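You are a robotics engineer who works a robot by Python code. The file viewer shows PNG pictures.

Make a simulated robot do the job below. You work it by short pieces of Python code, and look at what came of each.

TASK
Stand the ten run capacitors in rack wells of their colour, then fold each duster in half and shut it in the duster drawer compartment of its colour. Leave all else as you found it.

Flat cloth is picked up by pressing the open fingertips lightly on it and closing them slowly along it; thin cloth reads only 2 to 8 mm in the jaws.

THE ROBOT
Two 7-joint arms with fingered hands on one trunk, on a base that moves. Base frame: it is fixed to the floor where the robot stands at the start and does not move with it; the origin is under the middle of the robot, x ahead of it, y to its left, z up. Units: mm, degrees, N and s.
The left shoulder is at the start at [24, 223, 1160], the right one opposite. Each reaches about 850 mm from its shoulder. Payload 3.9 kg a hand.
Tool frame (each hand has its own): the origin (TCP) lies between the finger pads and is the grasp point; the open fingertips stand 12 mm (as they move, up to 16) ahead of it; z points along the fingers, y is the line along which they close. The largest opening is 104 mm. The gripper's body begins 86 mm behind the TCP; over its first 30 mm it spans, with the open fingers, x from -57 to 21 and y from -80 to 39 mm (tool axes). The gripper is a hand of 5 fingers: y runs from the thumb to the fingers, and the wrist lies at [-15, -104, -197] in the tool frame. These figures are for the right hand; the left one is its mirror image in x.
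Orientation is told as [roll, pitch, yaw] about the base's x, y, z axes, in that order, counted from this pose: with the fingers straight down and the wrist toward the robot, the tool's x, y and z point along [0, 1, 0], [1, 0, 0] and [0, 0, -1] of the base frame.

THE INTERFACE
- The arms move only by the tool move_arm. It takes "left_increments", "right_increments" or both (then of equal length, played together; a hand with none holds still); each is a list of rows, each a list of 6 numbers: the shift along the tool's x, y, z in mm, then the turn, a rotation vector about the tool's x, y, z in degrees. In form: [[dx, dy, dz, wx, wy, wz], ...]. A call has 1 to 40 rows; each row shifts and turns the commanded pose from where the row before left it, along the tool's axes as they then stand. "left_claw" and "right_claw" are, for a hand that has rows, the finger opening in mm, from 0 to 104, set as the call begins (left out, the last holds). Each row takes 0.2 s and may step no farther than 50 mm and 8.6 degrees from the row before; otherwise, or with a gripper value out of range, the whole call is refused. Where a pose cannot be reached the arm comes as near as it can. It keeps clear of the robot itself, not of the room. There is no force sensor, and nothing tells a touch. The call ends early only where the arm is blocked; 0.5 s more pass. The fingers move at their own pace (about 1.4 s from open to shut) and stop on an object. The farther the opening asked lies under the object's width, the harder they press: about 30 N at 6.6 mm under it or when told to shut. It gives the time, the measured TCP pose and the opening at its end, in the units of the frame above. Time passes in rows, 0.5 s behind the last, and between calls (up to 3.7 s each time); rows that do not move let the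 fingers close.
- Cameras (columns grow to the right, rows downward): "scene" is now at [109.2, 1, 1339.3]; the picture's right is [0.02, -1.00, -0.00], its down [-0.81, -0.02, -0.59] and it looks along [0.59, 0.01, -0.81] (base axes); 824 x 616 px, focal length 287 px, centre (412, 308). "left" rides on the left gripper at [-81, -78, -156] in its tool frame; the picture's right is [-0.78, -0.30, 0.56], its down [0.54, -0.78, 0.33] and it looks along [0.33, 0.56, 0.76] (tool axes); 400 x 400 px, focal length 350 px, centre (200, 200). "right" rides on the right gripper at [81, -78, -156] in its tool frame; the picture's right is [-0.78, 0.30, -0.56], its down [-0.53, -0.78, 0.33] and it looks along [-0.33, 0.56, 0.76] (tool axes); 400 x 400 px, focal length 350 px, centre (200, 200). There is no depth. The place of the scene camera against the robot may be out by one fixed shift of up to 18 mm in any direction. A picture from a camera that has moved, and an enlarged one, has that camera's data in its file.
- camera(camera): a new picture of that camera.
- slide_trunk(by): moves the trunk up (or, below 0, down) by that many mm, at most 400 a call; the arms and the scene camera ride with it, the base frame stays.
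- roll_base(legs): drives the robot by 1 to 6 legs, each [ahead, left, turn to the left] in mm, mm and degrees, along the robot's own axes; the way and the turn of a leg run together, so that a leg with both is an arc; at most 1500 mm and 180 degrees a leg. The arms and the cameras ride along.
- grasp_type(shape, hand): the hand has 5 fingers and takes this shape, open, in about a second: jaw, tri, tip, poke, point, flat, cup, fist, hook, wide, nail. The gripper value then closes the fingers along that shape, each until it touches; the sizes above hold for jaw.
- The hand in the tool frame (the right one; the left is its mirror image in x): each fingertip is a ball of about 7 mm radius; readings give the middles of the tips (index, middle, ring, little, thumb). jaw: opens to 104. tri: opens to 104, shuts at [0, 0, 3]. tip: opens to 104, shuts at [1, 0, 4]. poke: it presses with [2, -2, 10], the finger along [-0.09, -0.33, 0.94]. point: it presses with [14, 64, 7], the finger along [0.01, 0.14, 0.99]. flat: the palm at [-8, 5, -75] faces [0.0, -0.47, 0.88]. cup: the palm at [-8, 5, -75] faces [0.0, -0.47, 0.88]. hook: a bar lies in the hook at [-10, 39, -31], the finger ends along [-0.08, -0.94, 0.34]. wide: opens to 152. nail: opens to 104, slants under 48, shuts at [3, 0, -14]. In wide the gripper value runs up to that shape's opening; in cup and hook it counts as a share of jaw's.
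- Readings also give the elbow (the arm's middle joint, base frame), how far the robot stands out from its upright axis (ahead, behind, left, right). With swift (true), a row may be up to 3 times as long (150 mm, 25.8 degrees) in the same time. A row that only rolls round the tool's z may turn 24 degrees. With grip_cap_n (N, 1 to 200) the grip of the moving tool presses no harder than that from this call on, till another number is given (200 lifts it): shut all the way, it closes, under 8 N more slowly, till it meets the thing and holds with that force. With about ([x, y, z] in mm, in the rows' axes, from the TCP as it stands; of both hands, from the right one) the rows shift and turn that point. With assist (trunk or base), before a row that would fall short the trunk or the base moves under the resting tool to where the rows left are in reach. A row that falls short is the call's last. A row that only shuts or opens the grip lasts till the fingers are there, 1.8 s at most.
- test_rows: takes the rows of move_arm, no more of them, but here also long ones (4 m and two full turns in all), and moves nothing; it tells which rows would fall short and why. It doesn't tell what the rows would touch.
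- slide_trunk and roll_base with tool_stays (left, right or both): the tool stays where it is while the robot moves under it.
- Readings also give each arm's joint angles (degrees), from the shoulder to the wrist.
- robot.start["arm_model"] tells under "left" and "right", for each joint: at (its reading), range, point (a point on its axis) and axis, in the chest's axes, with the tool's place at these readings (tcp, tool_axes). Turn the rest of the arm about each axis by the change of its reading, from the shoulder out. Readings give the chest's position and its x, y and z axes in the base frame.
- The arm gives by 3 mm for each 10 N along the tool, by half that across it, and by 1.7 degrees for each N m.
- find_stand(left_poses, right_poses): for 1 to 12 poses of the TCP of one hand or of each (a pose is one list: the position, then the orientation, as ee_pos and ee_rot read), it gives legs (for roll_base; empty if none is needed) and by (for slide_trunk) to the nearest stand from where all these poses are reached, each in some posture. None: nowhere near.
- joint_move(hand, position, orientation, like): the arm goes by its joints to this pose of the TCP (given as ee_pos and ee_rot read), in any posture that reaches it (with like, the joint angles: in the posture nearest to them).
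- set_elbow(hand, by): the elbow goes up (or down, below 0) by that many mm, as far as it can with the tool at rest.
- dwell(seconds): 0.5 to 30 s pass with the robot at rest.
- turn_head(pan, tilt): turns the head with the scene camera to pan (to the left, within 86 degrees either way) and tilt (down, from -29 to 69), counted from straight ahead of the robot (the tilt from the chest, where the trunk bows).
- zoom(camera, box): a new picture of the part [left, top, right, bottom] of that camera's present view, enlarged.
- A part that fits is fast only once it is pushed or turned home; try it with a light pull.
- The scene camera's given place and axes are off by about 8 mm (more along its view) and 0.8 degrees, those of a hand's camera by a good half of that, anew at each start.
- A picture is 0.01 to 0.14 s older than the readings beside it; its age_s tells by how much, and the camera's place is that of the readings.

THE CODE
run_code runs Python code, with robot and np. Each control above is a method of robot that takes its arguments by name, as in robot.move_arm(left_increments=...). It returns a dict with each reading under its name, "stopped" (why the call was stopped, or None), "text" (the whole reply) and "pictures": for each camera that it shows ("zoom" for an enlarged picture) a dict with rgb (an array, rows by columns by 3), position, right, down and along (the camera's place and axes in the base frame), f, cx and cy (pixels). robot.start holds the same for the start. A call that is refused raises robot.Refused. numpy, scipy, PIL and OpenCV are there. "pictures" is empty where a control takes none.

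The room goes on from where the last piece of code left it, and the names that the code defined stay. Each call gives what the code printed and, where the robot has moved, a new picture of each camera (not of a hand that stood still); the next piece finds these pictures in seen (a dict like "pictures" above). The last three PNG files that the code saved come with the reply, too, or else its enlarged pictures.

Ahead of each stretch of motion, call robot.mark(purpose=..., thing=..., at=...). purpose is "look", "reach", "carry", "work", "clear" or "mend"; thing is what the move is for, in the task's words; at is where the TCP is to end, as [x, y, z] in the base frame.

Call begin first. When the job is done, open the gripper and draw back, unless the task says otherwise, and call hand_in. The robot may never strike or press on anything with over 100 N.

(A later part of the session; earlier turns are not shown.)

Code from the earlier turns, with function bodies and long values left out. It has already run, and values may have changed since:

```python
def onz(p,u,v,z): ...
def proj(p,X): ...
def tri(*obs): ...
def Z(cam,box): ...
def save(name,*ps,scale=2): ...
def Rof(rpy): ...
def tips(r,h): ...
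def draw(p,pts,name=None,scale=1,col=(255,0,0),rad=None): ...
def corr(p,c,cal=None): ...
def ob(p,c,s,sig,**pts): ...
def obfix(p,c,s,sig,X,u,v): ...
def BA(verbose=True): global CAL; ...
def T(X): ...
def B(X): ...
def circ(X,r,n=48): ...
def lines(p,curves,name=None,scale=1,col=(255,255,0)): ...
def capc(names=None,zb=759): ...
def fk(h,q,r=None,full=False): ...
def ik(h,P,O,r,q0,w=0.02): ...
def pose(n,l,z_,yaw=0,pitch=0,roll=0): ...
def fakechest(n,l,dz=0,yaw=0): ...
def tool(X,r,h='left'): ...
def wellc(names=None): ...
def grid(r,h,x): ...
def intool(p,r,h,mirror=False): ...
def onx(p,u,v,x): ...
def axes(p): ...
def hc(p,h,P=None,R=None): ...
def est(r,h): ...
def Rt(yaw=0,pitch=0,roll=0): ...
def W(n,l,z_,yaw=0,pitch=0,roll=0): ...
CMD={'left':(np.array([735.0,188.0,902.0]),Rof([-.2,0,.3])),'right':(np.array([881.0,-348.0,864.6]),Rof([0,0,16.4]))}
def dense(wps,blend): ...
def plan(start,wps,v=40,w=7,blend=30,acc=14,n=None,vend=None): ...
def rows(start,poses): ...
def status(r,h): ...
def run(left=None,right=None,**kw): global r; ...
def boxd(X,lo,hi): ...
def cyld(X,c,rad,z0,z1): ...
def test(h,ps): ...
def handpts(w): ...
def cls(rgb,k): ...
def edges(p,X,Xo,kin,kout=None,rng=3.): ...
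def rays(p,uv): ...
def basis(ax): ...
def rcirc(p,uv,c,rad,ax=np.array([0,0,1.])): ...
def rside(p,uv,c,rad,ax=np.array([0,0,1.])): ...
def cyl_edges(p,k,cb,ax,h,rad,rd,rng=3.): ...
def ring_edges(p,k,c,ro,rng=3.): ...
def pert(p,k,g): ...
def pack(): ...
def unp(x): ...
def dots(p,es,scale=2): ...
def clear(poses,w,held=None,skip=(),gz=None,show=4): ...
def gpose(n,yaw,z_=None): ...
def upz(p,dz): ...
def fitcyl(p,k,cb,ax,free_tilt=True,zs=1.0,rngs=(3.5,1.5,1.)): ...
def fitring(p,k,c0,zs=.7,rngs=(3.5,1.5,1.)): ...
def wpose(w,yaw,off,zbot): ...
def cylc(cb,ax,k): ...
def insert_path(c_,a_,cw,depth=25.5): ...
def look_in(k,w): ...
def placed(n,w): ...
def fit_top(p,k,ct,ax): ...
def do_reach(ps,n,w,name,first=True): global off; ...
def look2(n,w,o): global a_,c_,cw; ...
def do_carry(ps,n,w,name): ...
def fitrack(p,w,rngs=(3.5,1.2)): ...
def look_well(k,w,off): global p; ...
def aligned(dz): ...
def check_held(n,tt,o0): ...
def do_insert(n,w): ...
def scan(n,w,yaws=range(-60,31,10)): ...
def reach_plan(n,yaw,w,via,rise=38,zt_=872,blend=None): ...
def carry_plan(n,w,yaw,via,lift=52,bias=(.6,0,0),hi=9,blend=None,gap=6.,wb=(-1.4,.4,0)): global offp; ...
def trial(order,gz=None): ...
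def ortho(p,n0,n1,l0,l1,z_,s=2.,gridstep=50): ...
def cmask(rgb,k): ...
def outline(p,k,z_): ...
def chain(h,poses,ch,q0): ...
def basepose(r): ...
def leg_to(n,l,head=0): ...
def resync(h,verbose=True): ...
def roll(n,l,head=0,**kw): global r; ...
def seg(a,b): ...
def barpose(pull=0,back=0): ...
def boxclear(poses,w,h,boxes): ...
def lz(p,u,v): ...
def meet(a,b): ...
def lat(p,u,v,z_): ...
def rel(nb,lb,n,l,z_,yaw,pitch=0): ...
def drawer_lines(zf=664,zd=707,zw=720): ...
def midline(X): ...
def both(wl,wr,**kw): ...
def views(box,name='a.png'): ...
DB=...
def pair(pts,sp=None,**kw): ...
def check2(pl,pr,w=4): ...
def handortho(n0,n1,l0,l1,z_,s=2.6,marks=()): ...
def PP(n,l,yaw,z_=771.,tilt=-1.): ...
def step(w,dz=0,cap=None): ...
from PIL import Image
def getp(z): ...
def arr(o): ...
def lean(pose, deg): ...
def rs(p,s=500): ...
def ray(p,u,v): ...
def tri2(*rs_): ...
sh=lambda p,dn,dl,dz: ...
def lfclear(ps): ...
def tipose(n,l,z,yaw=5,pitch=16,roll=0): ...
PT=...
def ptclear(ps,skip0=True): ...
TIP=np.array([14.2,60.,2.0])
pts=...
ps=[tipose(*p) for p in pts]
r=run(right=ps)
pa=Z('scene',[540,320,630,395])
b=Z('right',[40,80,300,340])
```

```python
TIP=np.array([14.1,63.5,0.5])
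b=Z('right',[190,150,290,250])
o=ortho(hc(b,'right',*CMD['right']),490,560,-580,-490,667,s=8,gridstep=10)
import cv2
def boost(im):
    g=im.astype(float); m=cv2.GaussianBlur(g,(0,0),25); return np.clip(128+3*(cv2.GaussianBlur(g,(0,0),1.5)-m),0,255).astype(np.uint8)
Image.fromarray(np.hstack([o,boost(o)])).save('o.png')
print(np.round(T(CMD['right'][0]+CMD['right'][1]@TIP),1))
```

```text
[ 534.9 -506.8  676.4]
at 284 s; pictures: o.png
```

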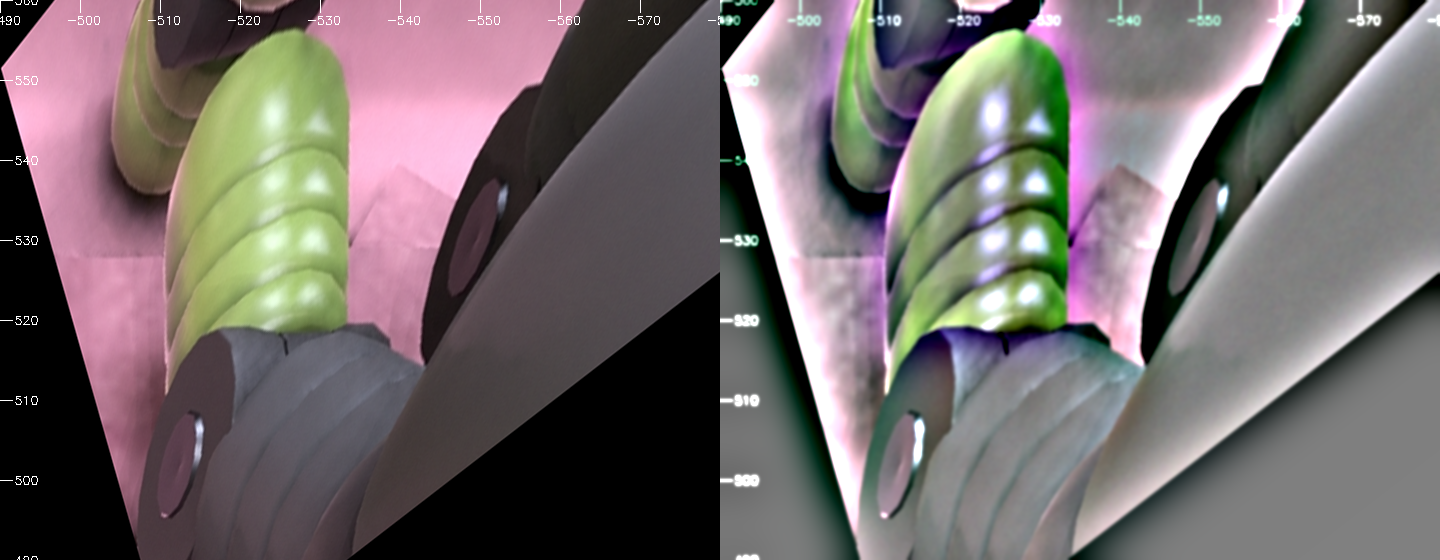

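```python
pts=[(533,-516,681),(529.5,-532,683),(527.5,-540,680),(527.5,-540.5,675),(527.5,-540.5,672),(527.5,-540.5,672),(529,-536,672),(531,-528,672),(532,-519,672),(532,-511,672)]
ps=[tipose(*p) for p in pts]
print(ptclear(ps))
r=run(right=ps)
print(r['right_fingertips'],np.round(T(tips(r,'right')[0]),1))
pa=Z('scene',[540,320,630,395]); b=Z('right',[40,80,340,380])
Image.fromarray(ortho(corr(pa,'scene'),420,560,-630,-430,667,s=4.5,gridstep=10)).save('o.png')
Image.fromarray(rs(b,600)).save('o3.png')
```

```text
{'top': (9.4, 0, 2), 'front': (46.8, 4, 22), 'wl': (384.9, 9, 21), 'd1': (198.3, 9, 21), 'd2': (50.3, 9, 21), 'wr': (17.0, 5, 9), 'floor': (14.2, 4, 14)}
right T [ 473.1 -530.3  657.5] read-cmd [0.8 0.1 2.5] fk-cmd [0.6 1.5 3.1] rot [ 0.6 -0.9 -0.3] open 0.3 q [-1.0, 58.6, -30.8, 87.5, -2.9, -10.3, 63.4] stopped None t 286.8
[[12.6, 62.6, -0.4], [-9.3, -7.6, -56.7], [-25.4, -10.5, -62.3], [-36.8, -9.3, -67.4], [17.9, 30.5, -26.8]] [ 531.6 -512.9  676.3]
at 287 s; pictures: scene, right, o.png, o3.png
```

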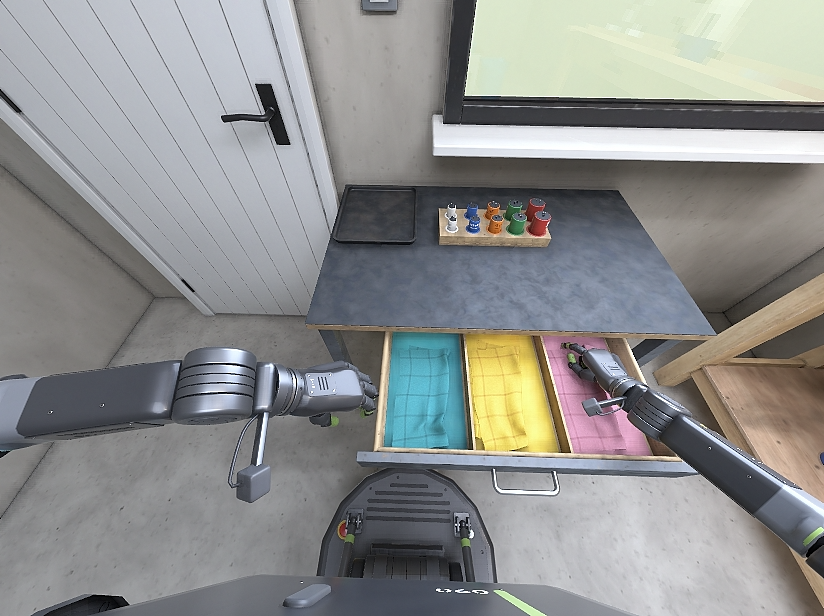

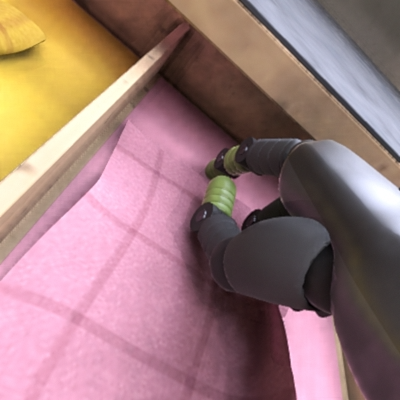

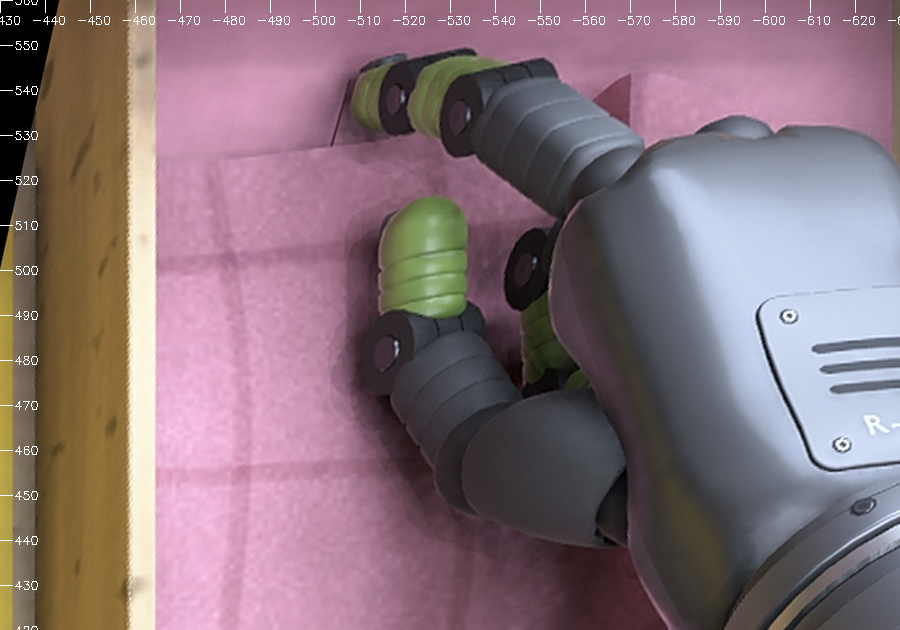

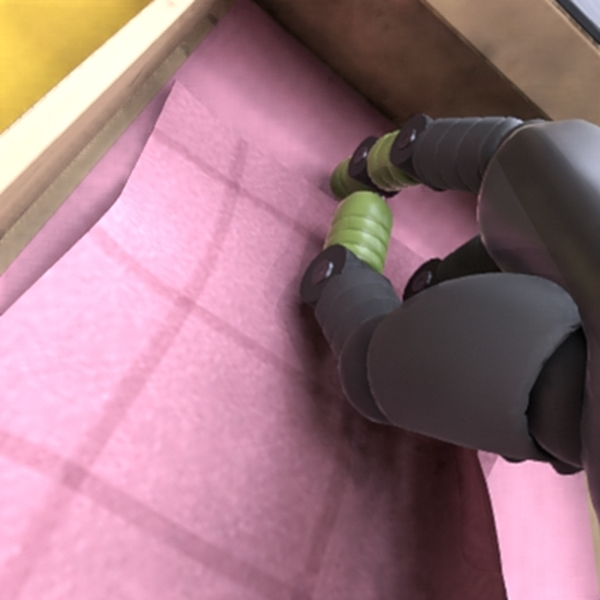

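```python
pts=[(532,-505,672.5),(532,-498,672.5),(531.5,-492,672.5),(531,-488,672.5)]
ps=[tipose(*p) for p in pts]
print(ptclear(ps))
r=run(right=ps)
print(r['right_fingertips'],np.round(T(tips(r,'right')[0]),1))
pa=Z('scene',[540,320,640,400]); b=Z('right',[40,80,360,400]); c=Z('left',[110,0,260,80])
Image.fromarray(ortho(corr(pa,'scene'),400,570,-640,-430,669,s=4,gridstep=10)).save('o.png')
Image.fromarray(np.hstack([rs(b,600),rs(c,600)])).save('o3.png')
```

```text
{'top': (14.1, 0, 3), 'front': (49.0, 3, 22), 'wl': (362.2, 3, 21), 'd1': (177.0, 3, 21), 'd2': (34.5, 3, 16), 'wr': (52.2, 0, 19), 'floor': (14.7, 0, 14)}
right T [ 471.6 -506.5  657.9] read-cmd [0.3 0.9 2.4] fk-cmd [0.4 2.6 3.1] rot [ 0.4 -0.8 -0.4] open 96.0 q [-1.7, 56.8, -30.3, 90.7, -4.0, -14.0, 62.8] stopped None t 288.0
[[14.4, 62.2, 0.1], [-9.3, -7.6, -56.7], [-25.4, -10.5, -62.3], [-36.8, -9.3, -67.4], [17.9, 30.5, -26.8]] [ 529.8 -487.4  675.9]
at 288 s; pictures: scene, right, o.png, o3.png
```

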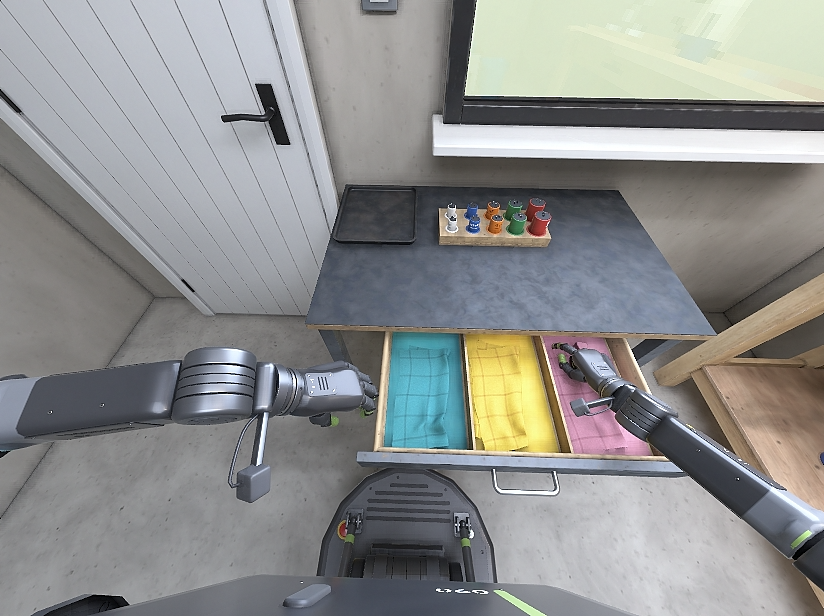

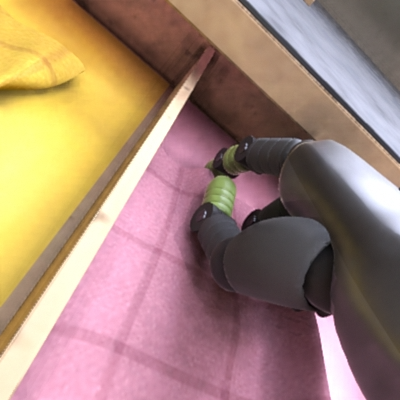

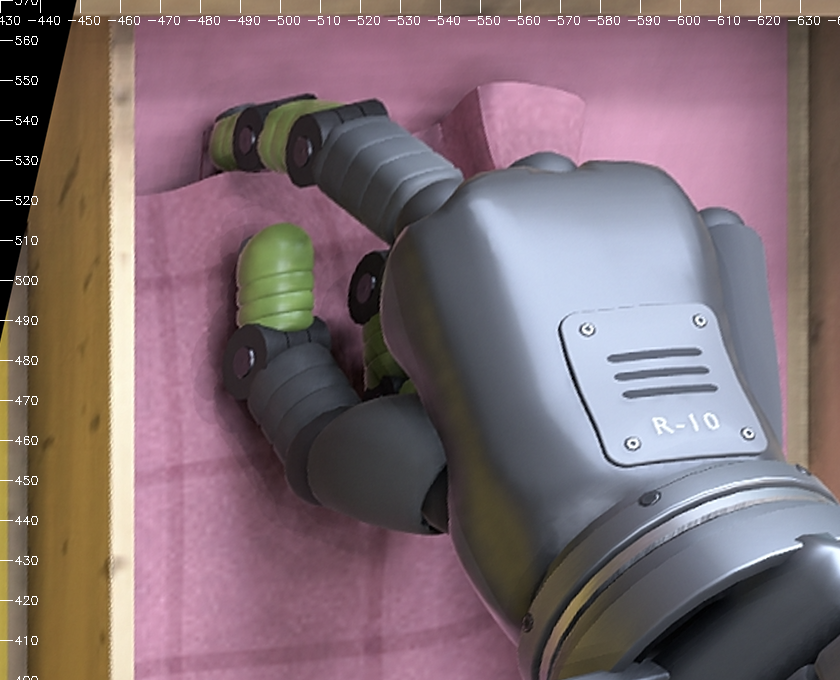

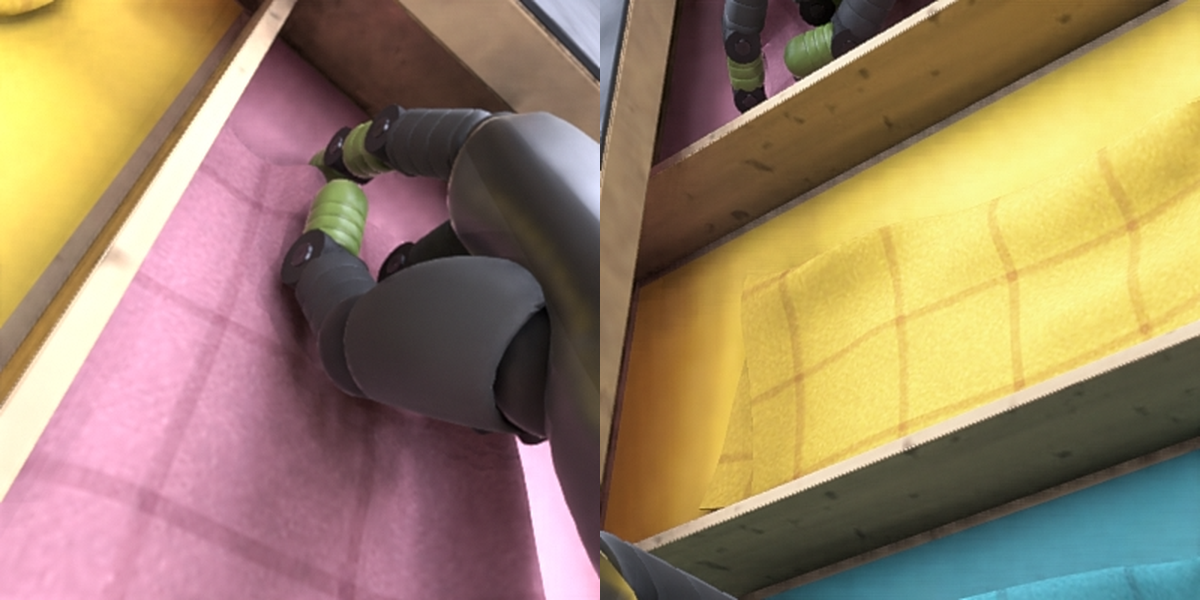

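```python
ps=plan(CMD['right'],[tipose(526,-488,688),tipose(503,-495,730),tipose(495,-520,800)],v=28,acc=10,blend=20)
print(len(ps),ptclear(ps))
r=run(right=ps)
pa=Z('scene',[540,320,690,465]); b=Z('right',[0,130,320,400])
o1=ortho(corr(pa,'scene'),260,570,-640,-430,669,s=2.8,gridstep=20)
o2=ortho(hc(b,'right',*CMD['right']),260,570,-640,-430,669,s=2.8,gridstep=20)
Image.fromarray(np.hstack([o1,o2])).save('o.png')
Image.fromarray(rs(b,700)).save('o3.png')
```

```text
8 {'top': (14.1, 0, 2), 'front': (53.4, 0, 22), 'wl': (363.4, 0, 21), 'd1': (179.5, 0, 21), 'd2': (34.6, 0, 16), 'wr': (67.4, 2, 13), 'floor': (21.1, 0, 14)}
right T [ 434.8 -538.1  780. ] read-cmd [-0.5  1.3 -3. ] fk-cmd [-1.8  2.9 -0.9] rot [ 0.3 -0.2 -0.2] open 0.0 q [-38.0, 81.4, 1.8, 112.3, -4.8, -17.8, 82.9] stopped None t 290.2
at 290 s; pictures: scene, right, o.png, o3.png
```

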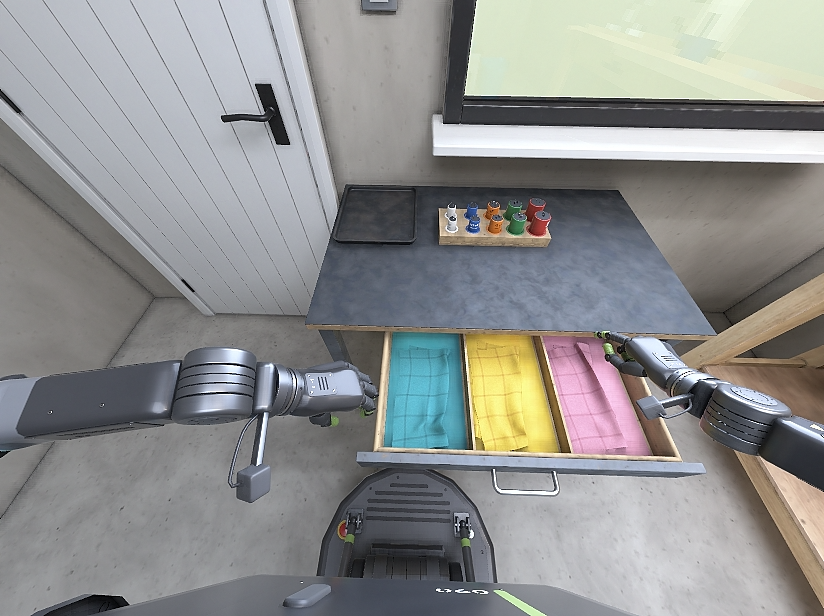

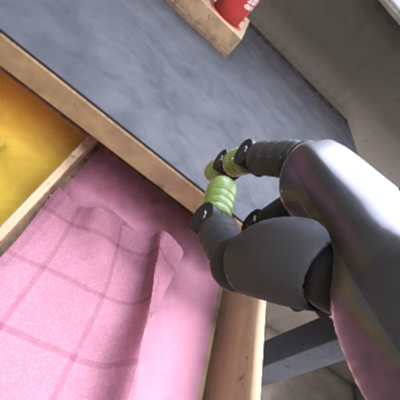

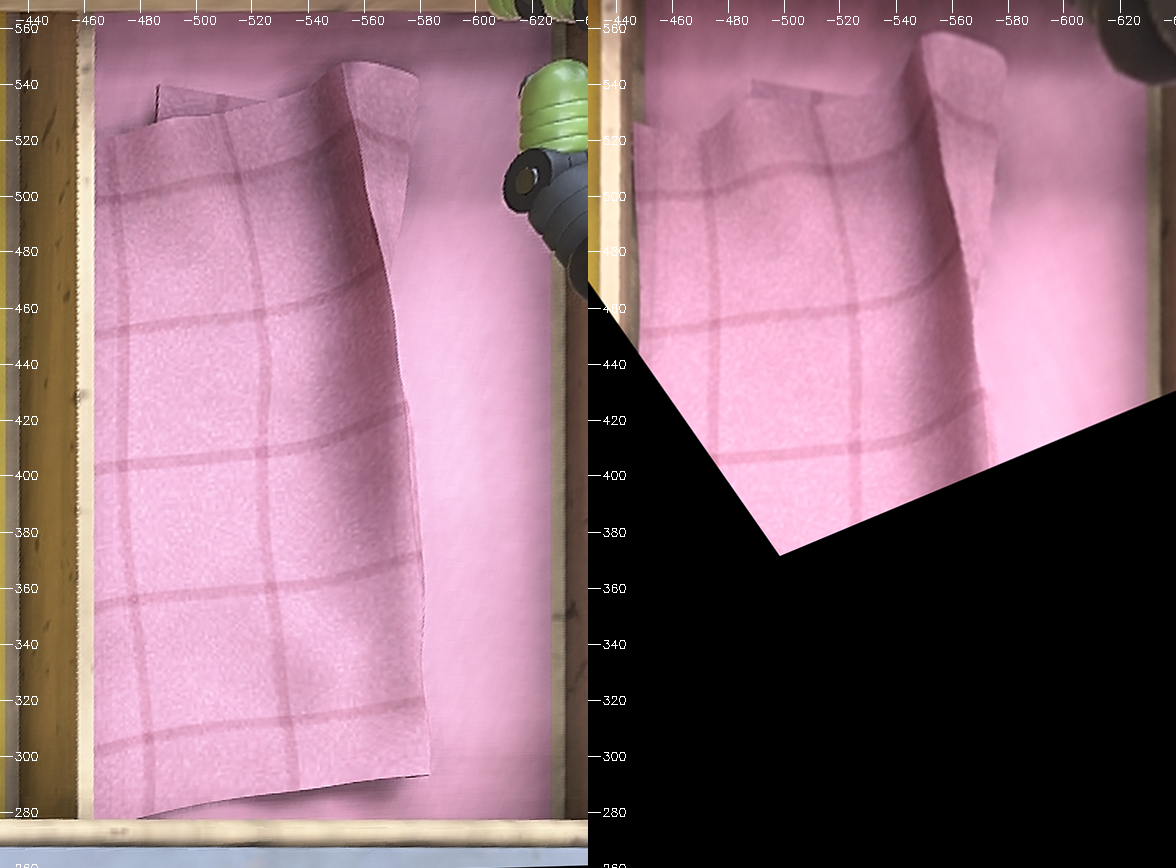

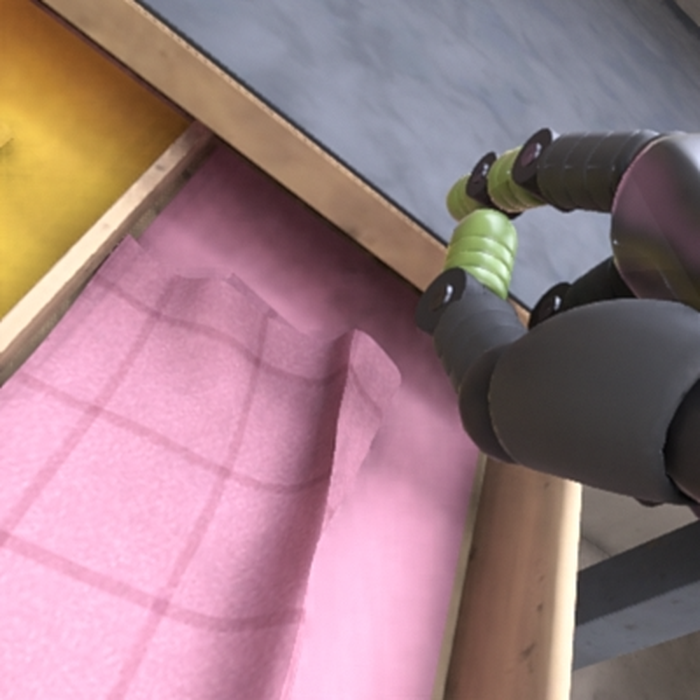

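```python
tp=lambda n,l,z: tipose(n,l,z,yaw=5,pitch=10,roll=-12)
R_=tp(480,-520,683)[1]; print('z axis',np.round(T(100*R_[:,2])-T(np.zeros(3)),1))
ps=plan(CMD['right'],[tp(485,-516,720),tp(484,-520,683)],v=28,acc=9,blend=20,vend=6)+[tp(484,-527,682),tp(484,-535,682),tp(484,-543,682),tp(484,-551,682),tp(484,-557,682)]
print(len(ps),ptclear(ps)); test('right',ps)
```

```text
z axis [ 18.7 -19.2 -96.3]
13 {'top': (31.0, 2, 0), 'front': (47.4, 12, 21), 'wl': (364.0, 7, 21), 'd1': (181.3, 7, 21), 'd2': (58.7, 6, 16), 'wr': (11.2, 12, 13), 'floor': (30.2, 12, 15)}
every row is in reach
right fingertips at the last pose, as now bent (base frame): [[626.0, -389.0, 681.0], [556.0, -428.0, 728.0], [557.0, -443.0, 736.0], [560.0, -454.0, 742.0], [588.0, -393.0, 700.0]]
at 290 s; pictures: scene
```

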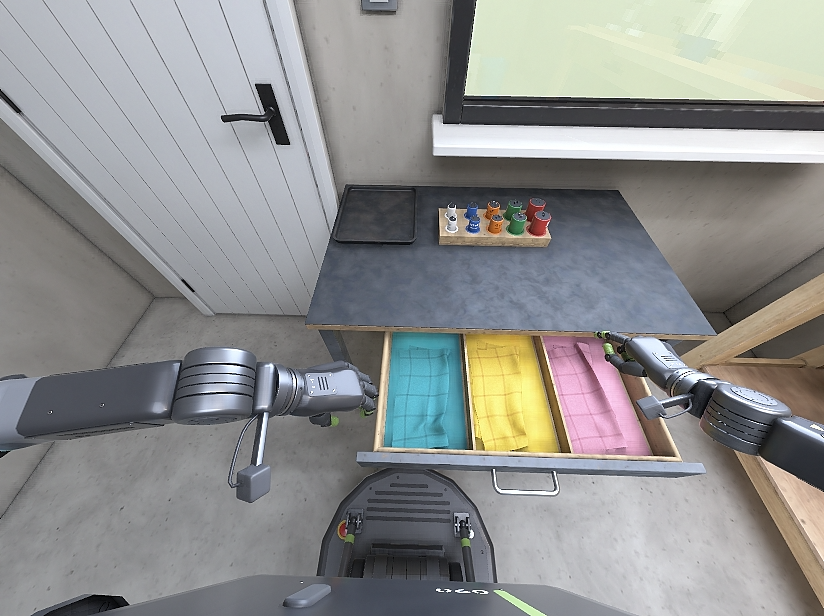

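```python
robot.mark(purpose='mend',thing='pink duster',at=[float(x) for x in ps[-1][0]])
r=run(right=ps)
print(r['right_fingertips'][0],np.round(T(tips(r,'right')[0]),1))
def look_pink():
    pa=Z('scene',[540,320,690,465]); b=Z('right',[0,60,320,400])
    o1=ortho(corr(pa,'scene'),260,570,-640,-430,669,s=2.8,gridstep=20)
    o2=ortho(hc(b,'right',*CMD['right']),260,570,-640,-430,669,s=2.8,gridstep=20)
    Image.fromarray(np.hstack([o1,o2])).save('o.png')
    Image.fromarray(rs(b,700)).save('o3.png')
look_pink()
```

```text
right T [ 421.9 -573.9  671.7] read-cmd [-0.4  2.2 -2.6] fk-cmd [-1.4  3.2 -0.9] rot [ 0.4 -0.4 -0.3] open 0.0 q [-12.2, 66.7, -25.5, 98.3, -7.3, -24.1, 65.6] stopped None t 293.3
[12.9, 62.5, -0.2] [ 482.6 -556.3  680.7]
at 293 s; pictures: scene, right, o.png, o3.png
```

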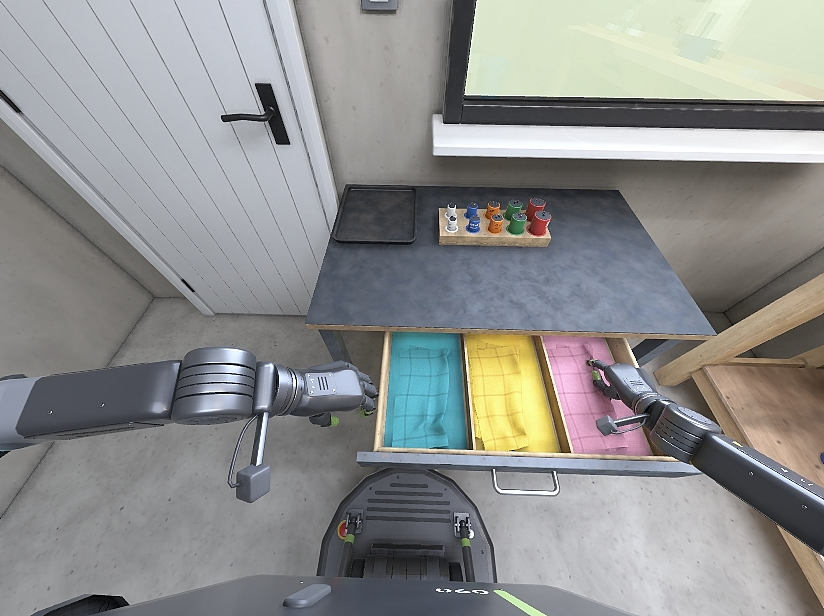

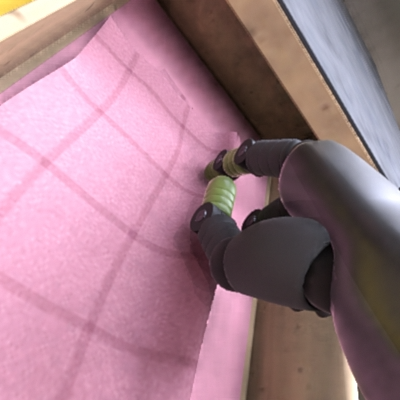

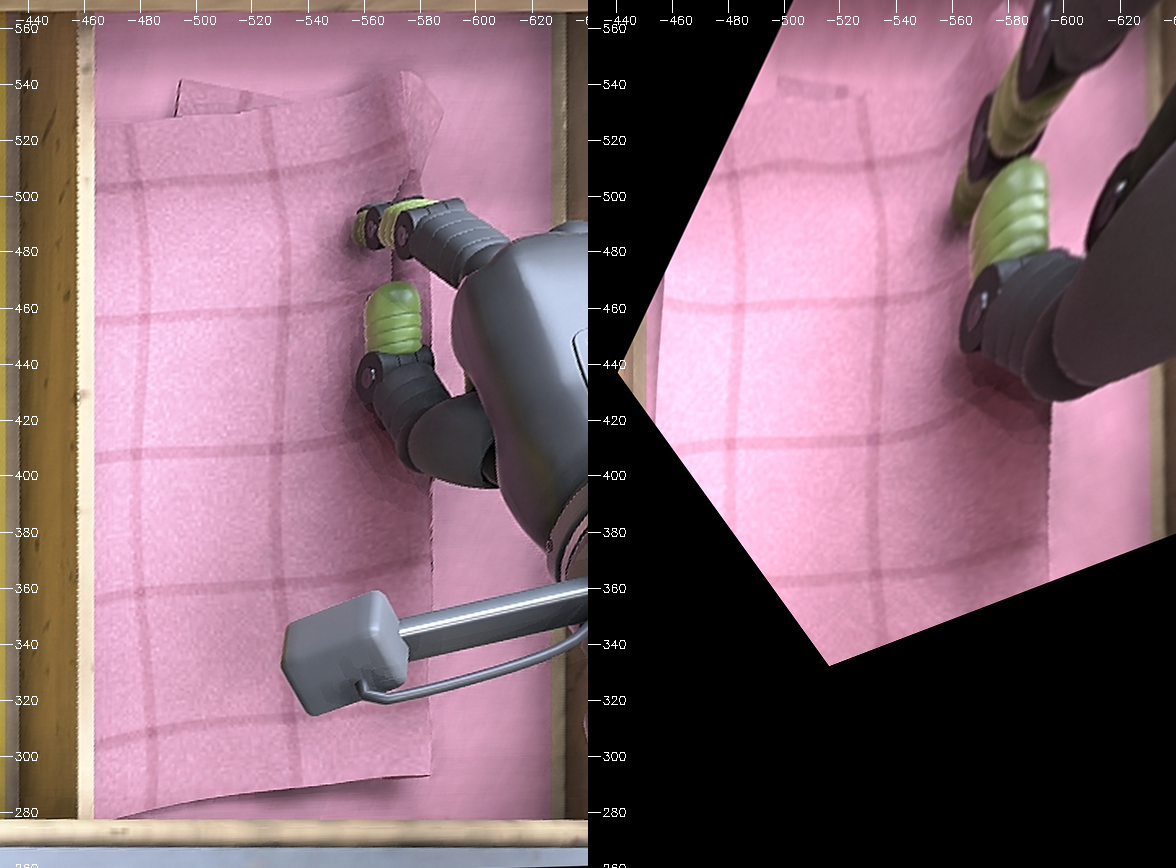

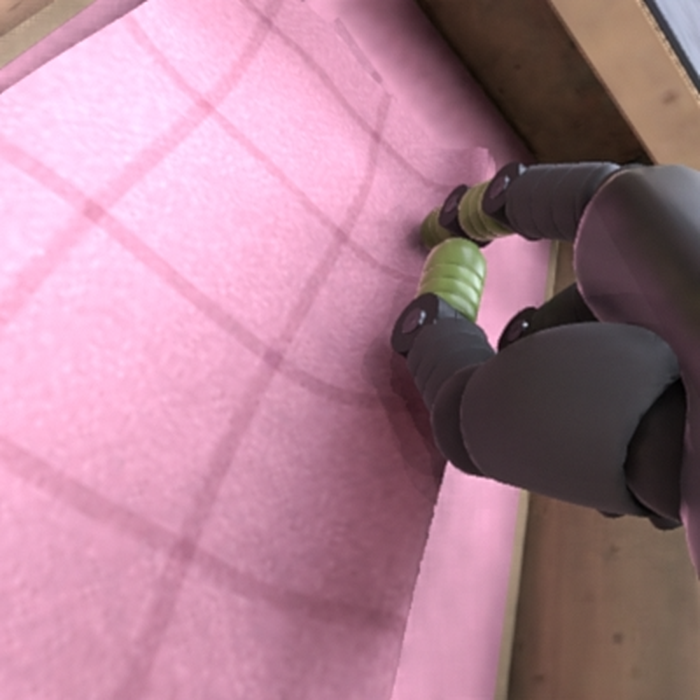

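```python
ps=[tp(484,-552,689),tp(484,-540,690),tp(484,-533,685),tp(484,-532,680),tp(484,-532,678),tp(485,-537,678),tp(487,-544,678),tp(489,-551,678),tp(490,-556,678)]
print(len(ps),ptclear(ps))
r=run(right=ps)
print(r['right_fingertips'][0],np.round(T(tips(r,'right')[0]),1))
look_pink()
```

```text
9 {'top': (46.9, 8, 2), 'front': (44.1, 4, 21), 'wl': (374.9, 4, 21), 'd1': (190.2, 4, 21), 'd2': (55.7, 4, 21), 'wr': (12.1, 8, 13), 'floor': (26.2, 8, 15)}
right T [ 428.2 -572.8  667.6] read-cmd [-0.1  2.3 -2.7] fk-cmd [-1.8  0.8  0.2] rot [ 0.4 -0.4 -0.3] open 0.0 q [-10.0, 65.7, -26.7, 96.9, -5.9, -23.9, 63.5] stopped None t 295.6
[12.9, 62.5, -0.2] [ 488.9 -555.2  676.6]
at 296 s; pictures: scene, right, o.png, o3.png
```

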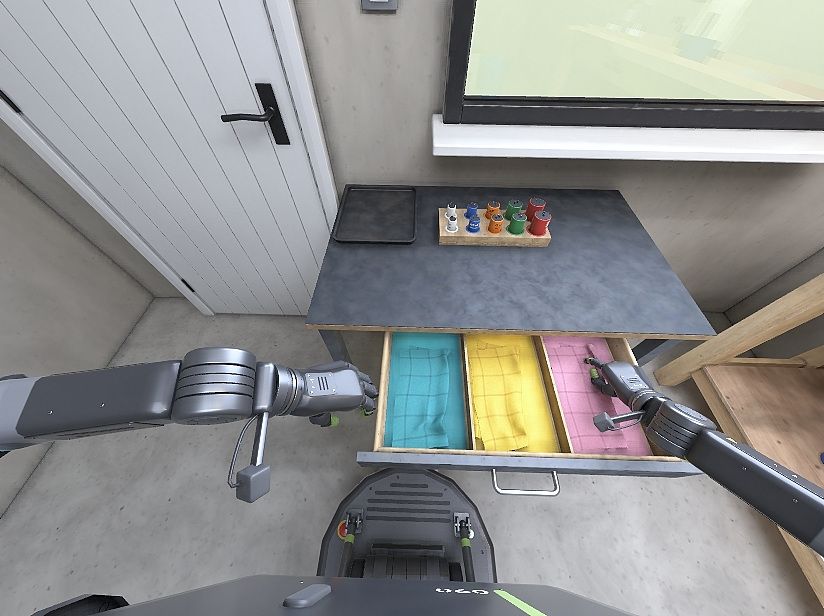

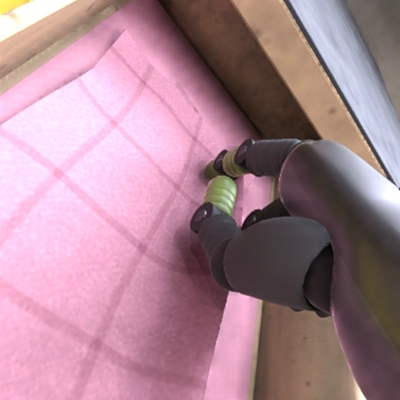

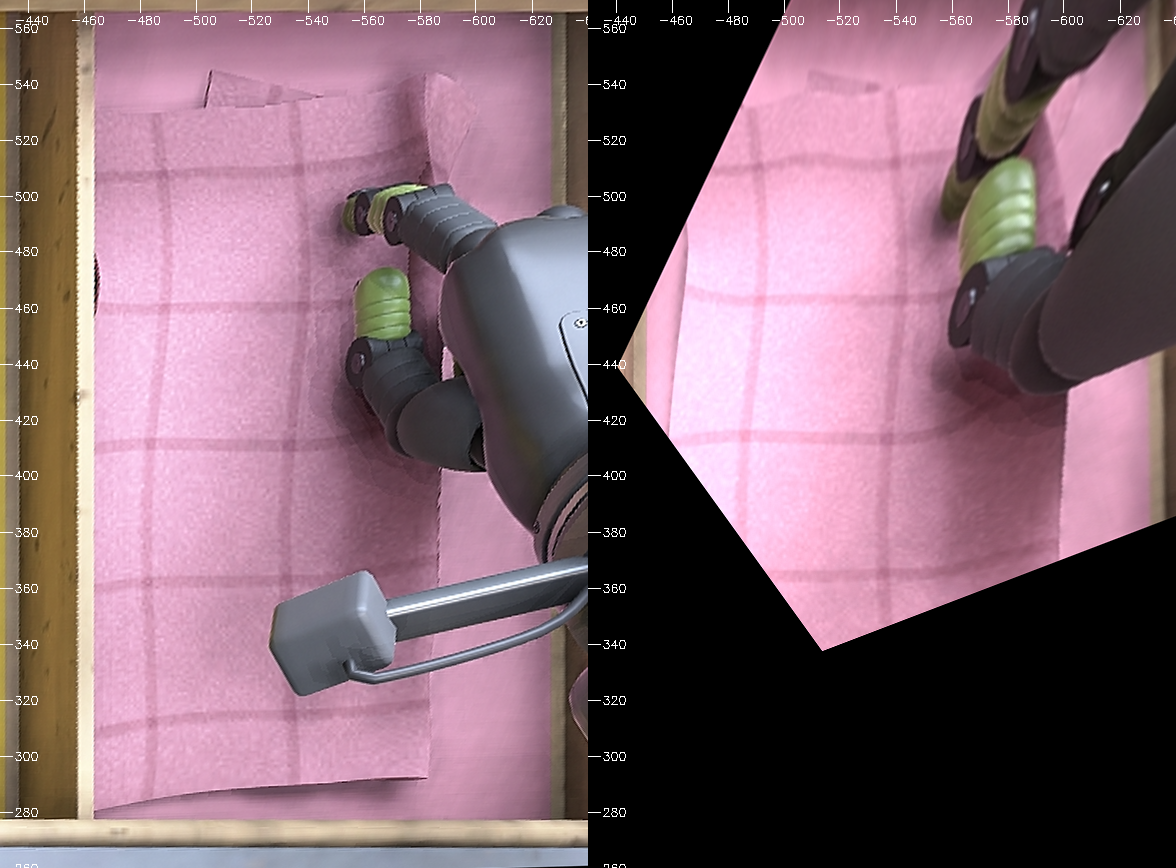

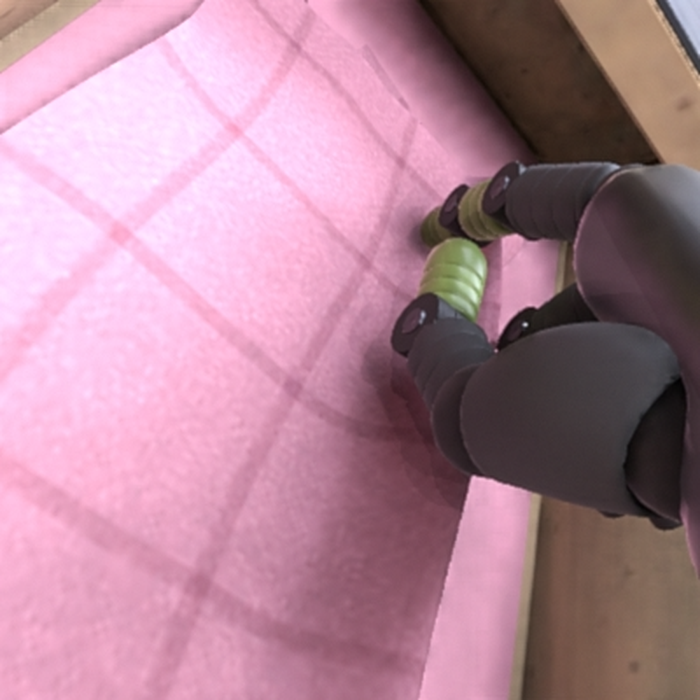

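```python
a=Z('scene',[570,332,606,362]); b=Z('right',[205,110,285,190]); c=Z('right',[170,260,270,400]); d=Z('scene',[600,400,650,460])
Image.fromarray(np.hstack([rs(a,600),rs(b,600)])).save('o.png')
Image.fromarray(np.hstack([rs(c,600),rs(d,600)])).save('o3.png')
```

```text
at 296 s; pictures: o.png, o3.png
```

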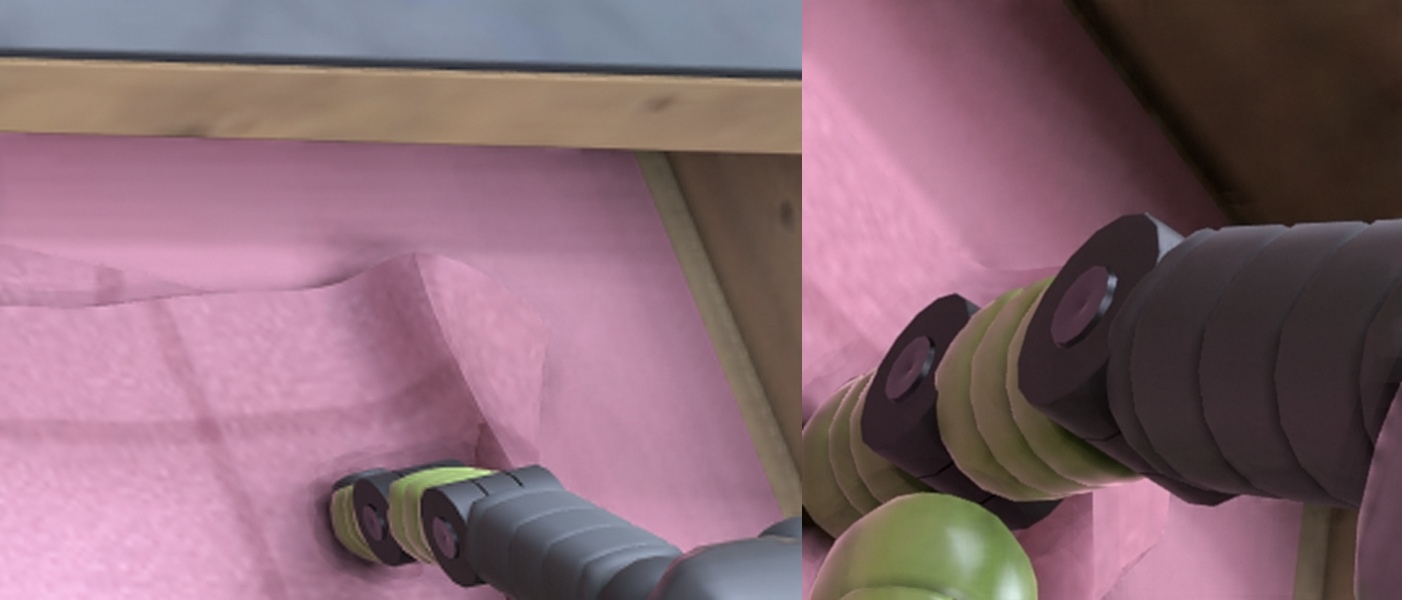

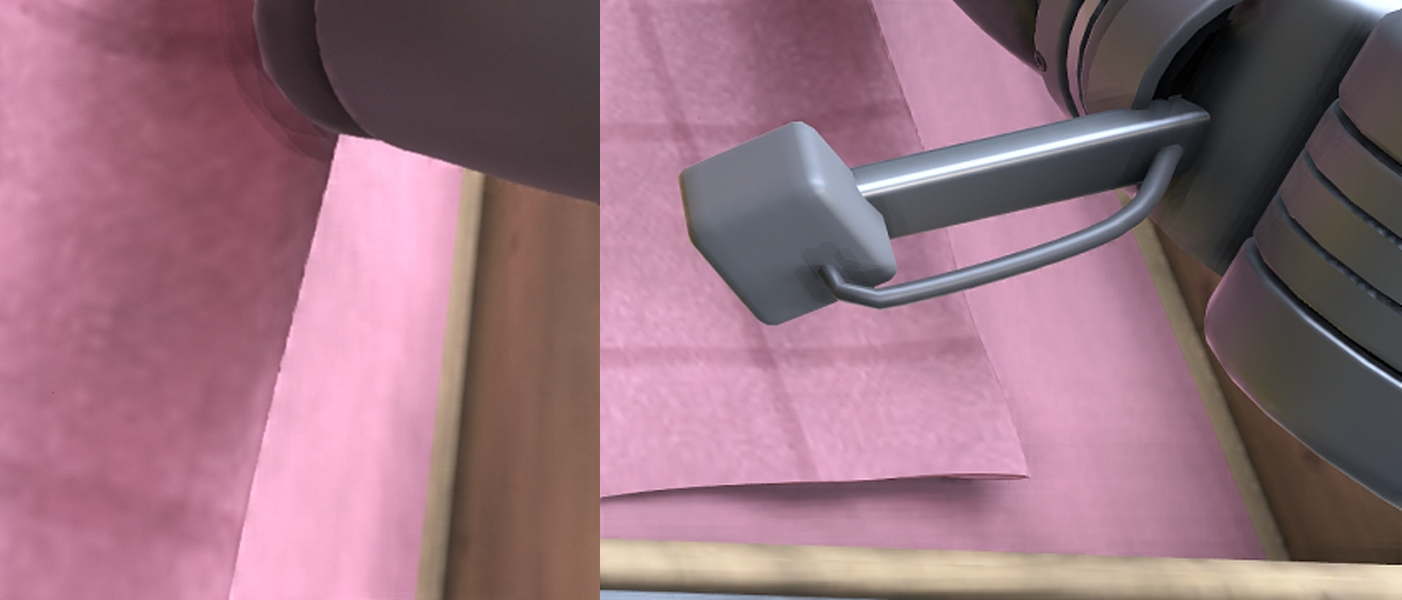

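```python
tq=lambda n,l,z: tipose(n,l,z,yaw=5,pitch=10,roll=-28)
c0=CMD['right']
ps=plan(c0,[tp(480,-550,696),tq(410,-561,706),tq(400,-566,698)],v=22,acc=9,blend=15,vend=8)+[tq(400,-571,690),tq(400,-575,683),tq(400,-577,677.5)]
ps2=[tq(404,-576,688),tq(420,-572,701),tq(438,-568,701),tq(442,-573,691),tq(442,-577,683),tq(442,-579,677.5)]
print(len(ps),ptclear(ps+ps2)); test('right',ps+ps2)
```

```text
10 {'top': (49.1, 0, 1), 'front': (-2.6, 15, 21), 'wl': (369.2, 4, 21), 'd1': (184.5, 4, 21), 'd2': (26.1, 15, 21), 'wr': (7.3, 15, 13), 'floor': (21.9, 15, 15)}
every row is in reach
right fingertips at the last pose, as now bent (base frame): [[592.0, -422.0, 676.0], [515.0, -445.0, 723.0], [515.0, -457.0, 735.0], [517.0, -466.0, 744.0], [553.0, -419.0, 692.0]]
at 296 s; pictures: scene
```

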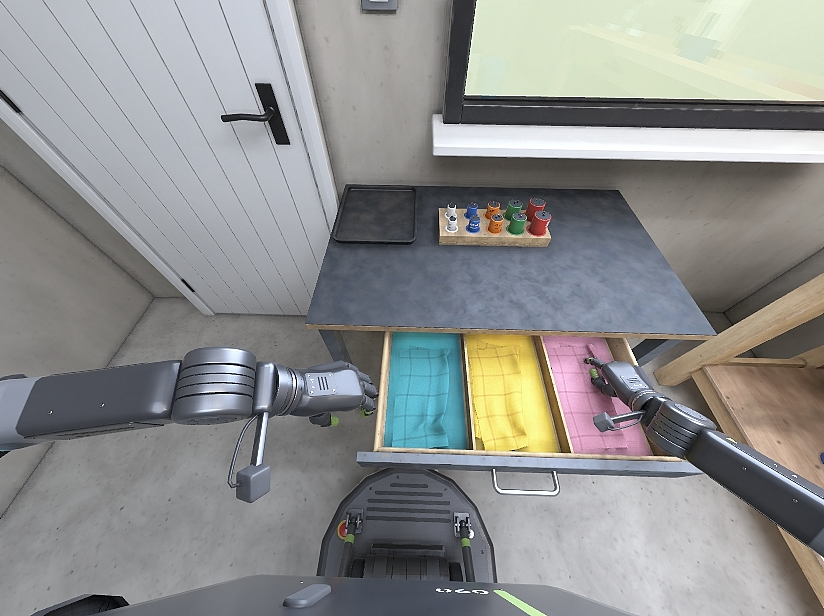

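```python
tq=lambda n,l,z: tipose(n,l,z,yaw=0,pitch=-2,roll=-26)
ps=plan(c0,[tp(480,-550,696),tq(412,-561,706),tq(405,-566,698)],v=22,acc=9,blend=15,vend=8)+[tq(405,-571,690),tq(405,-575,683),tq(405,-577,677.5)]
ps2=[tq(408,-576,688),tq(422,-572,701),tq(440,-568,701),tq(445,-573,691),tq(445,-577,683),tq(445,-579,677.5)]
pc=ptclear(ps+ps2); print(len(ps),pc)
tr=robot.test_rows(right_increments=rows(CMD['right'],ps+ps2)); print(tr['text'][:300])
if min(v[0] for v in pc.values())>8 and 'every row is in reach' in tr['text']:
    r=run(right=ps+ps2)
    print(r['right_fingertips'][0],np.round(T(tips(r,'right')[0]),1))
    look_pink()
```

```text
11 {'top': (48.8, 0, 2), 'front': (32.7, 10, 18), 'wl': (365.5, 5, 21), 'd1': (189.1, 5, 21), 'd2': (58.9, 10, 21), 'wr': (13.8, 0, 13), 'floor': (28.6, 10, 1)}
every row is in reach
right fingertips at the last pose, as now bent (base frame): [[595.0, -421.0, 677.0], [528.0, -436.0, 740.0], [529.0, -448.0, 752.0], [532.0, -457.0, 761.0], [560.0, -415.0, 700.0]]
right T [ 380.2 -588.1  684.7] read-cmd [-1.6  3.4 -1.6] fk-cmd [-1.9  3.7 -1.6] rot [ 0.5 -0.4  0. ] open 0.0 q [-9.3, 69.0, -30.1, 107.7, 0.9, -50.1, 53.7] stopped None t 299.4
[12.9, 62.5, -0.2] [ 442.5 -576.3  677.7]
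at 300 s; pictures: scene, right, o.png, o3.png
```

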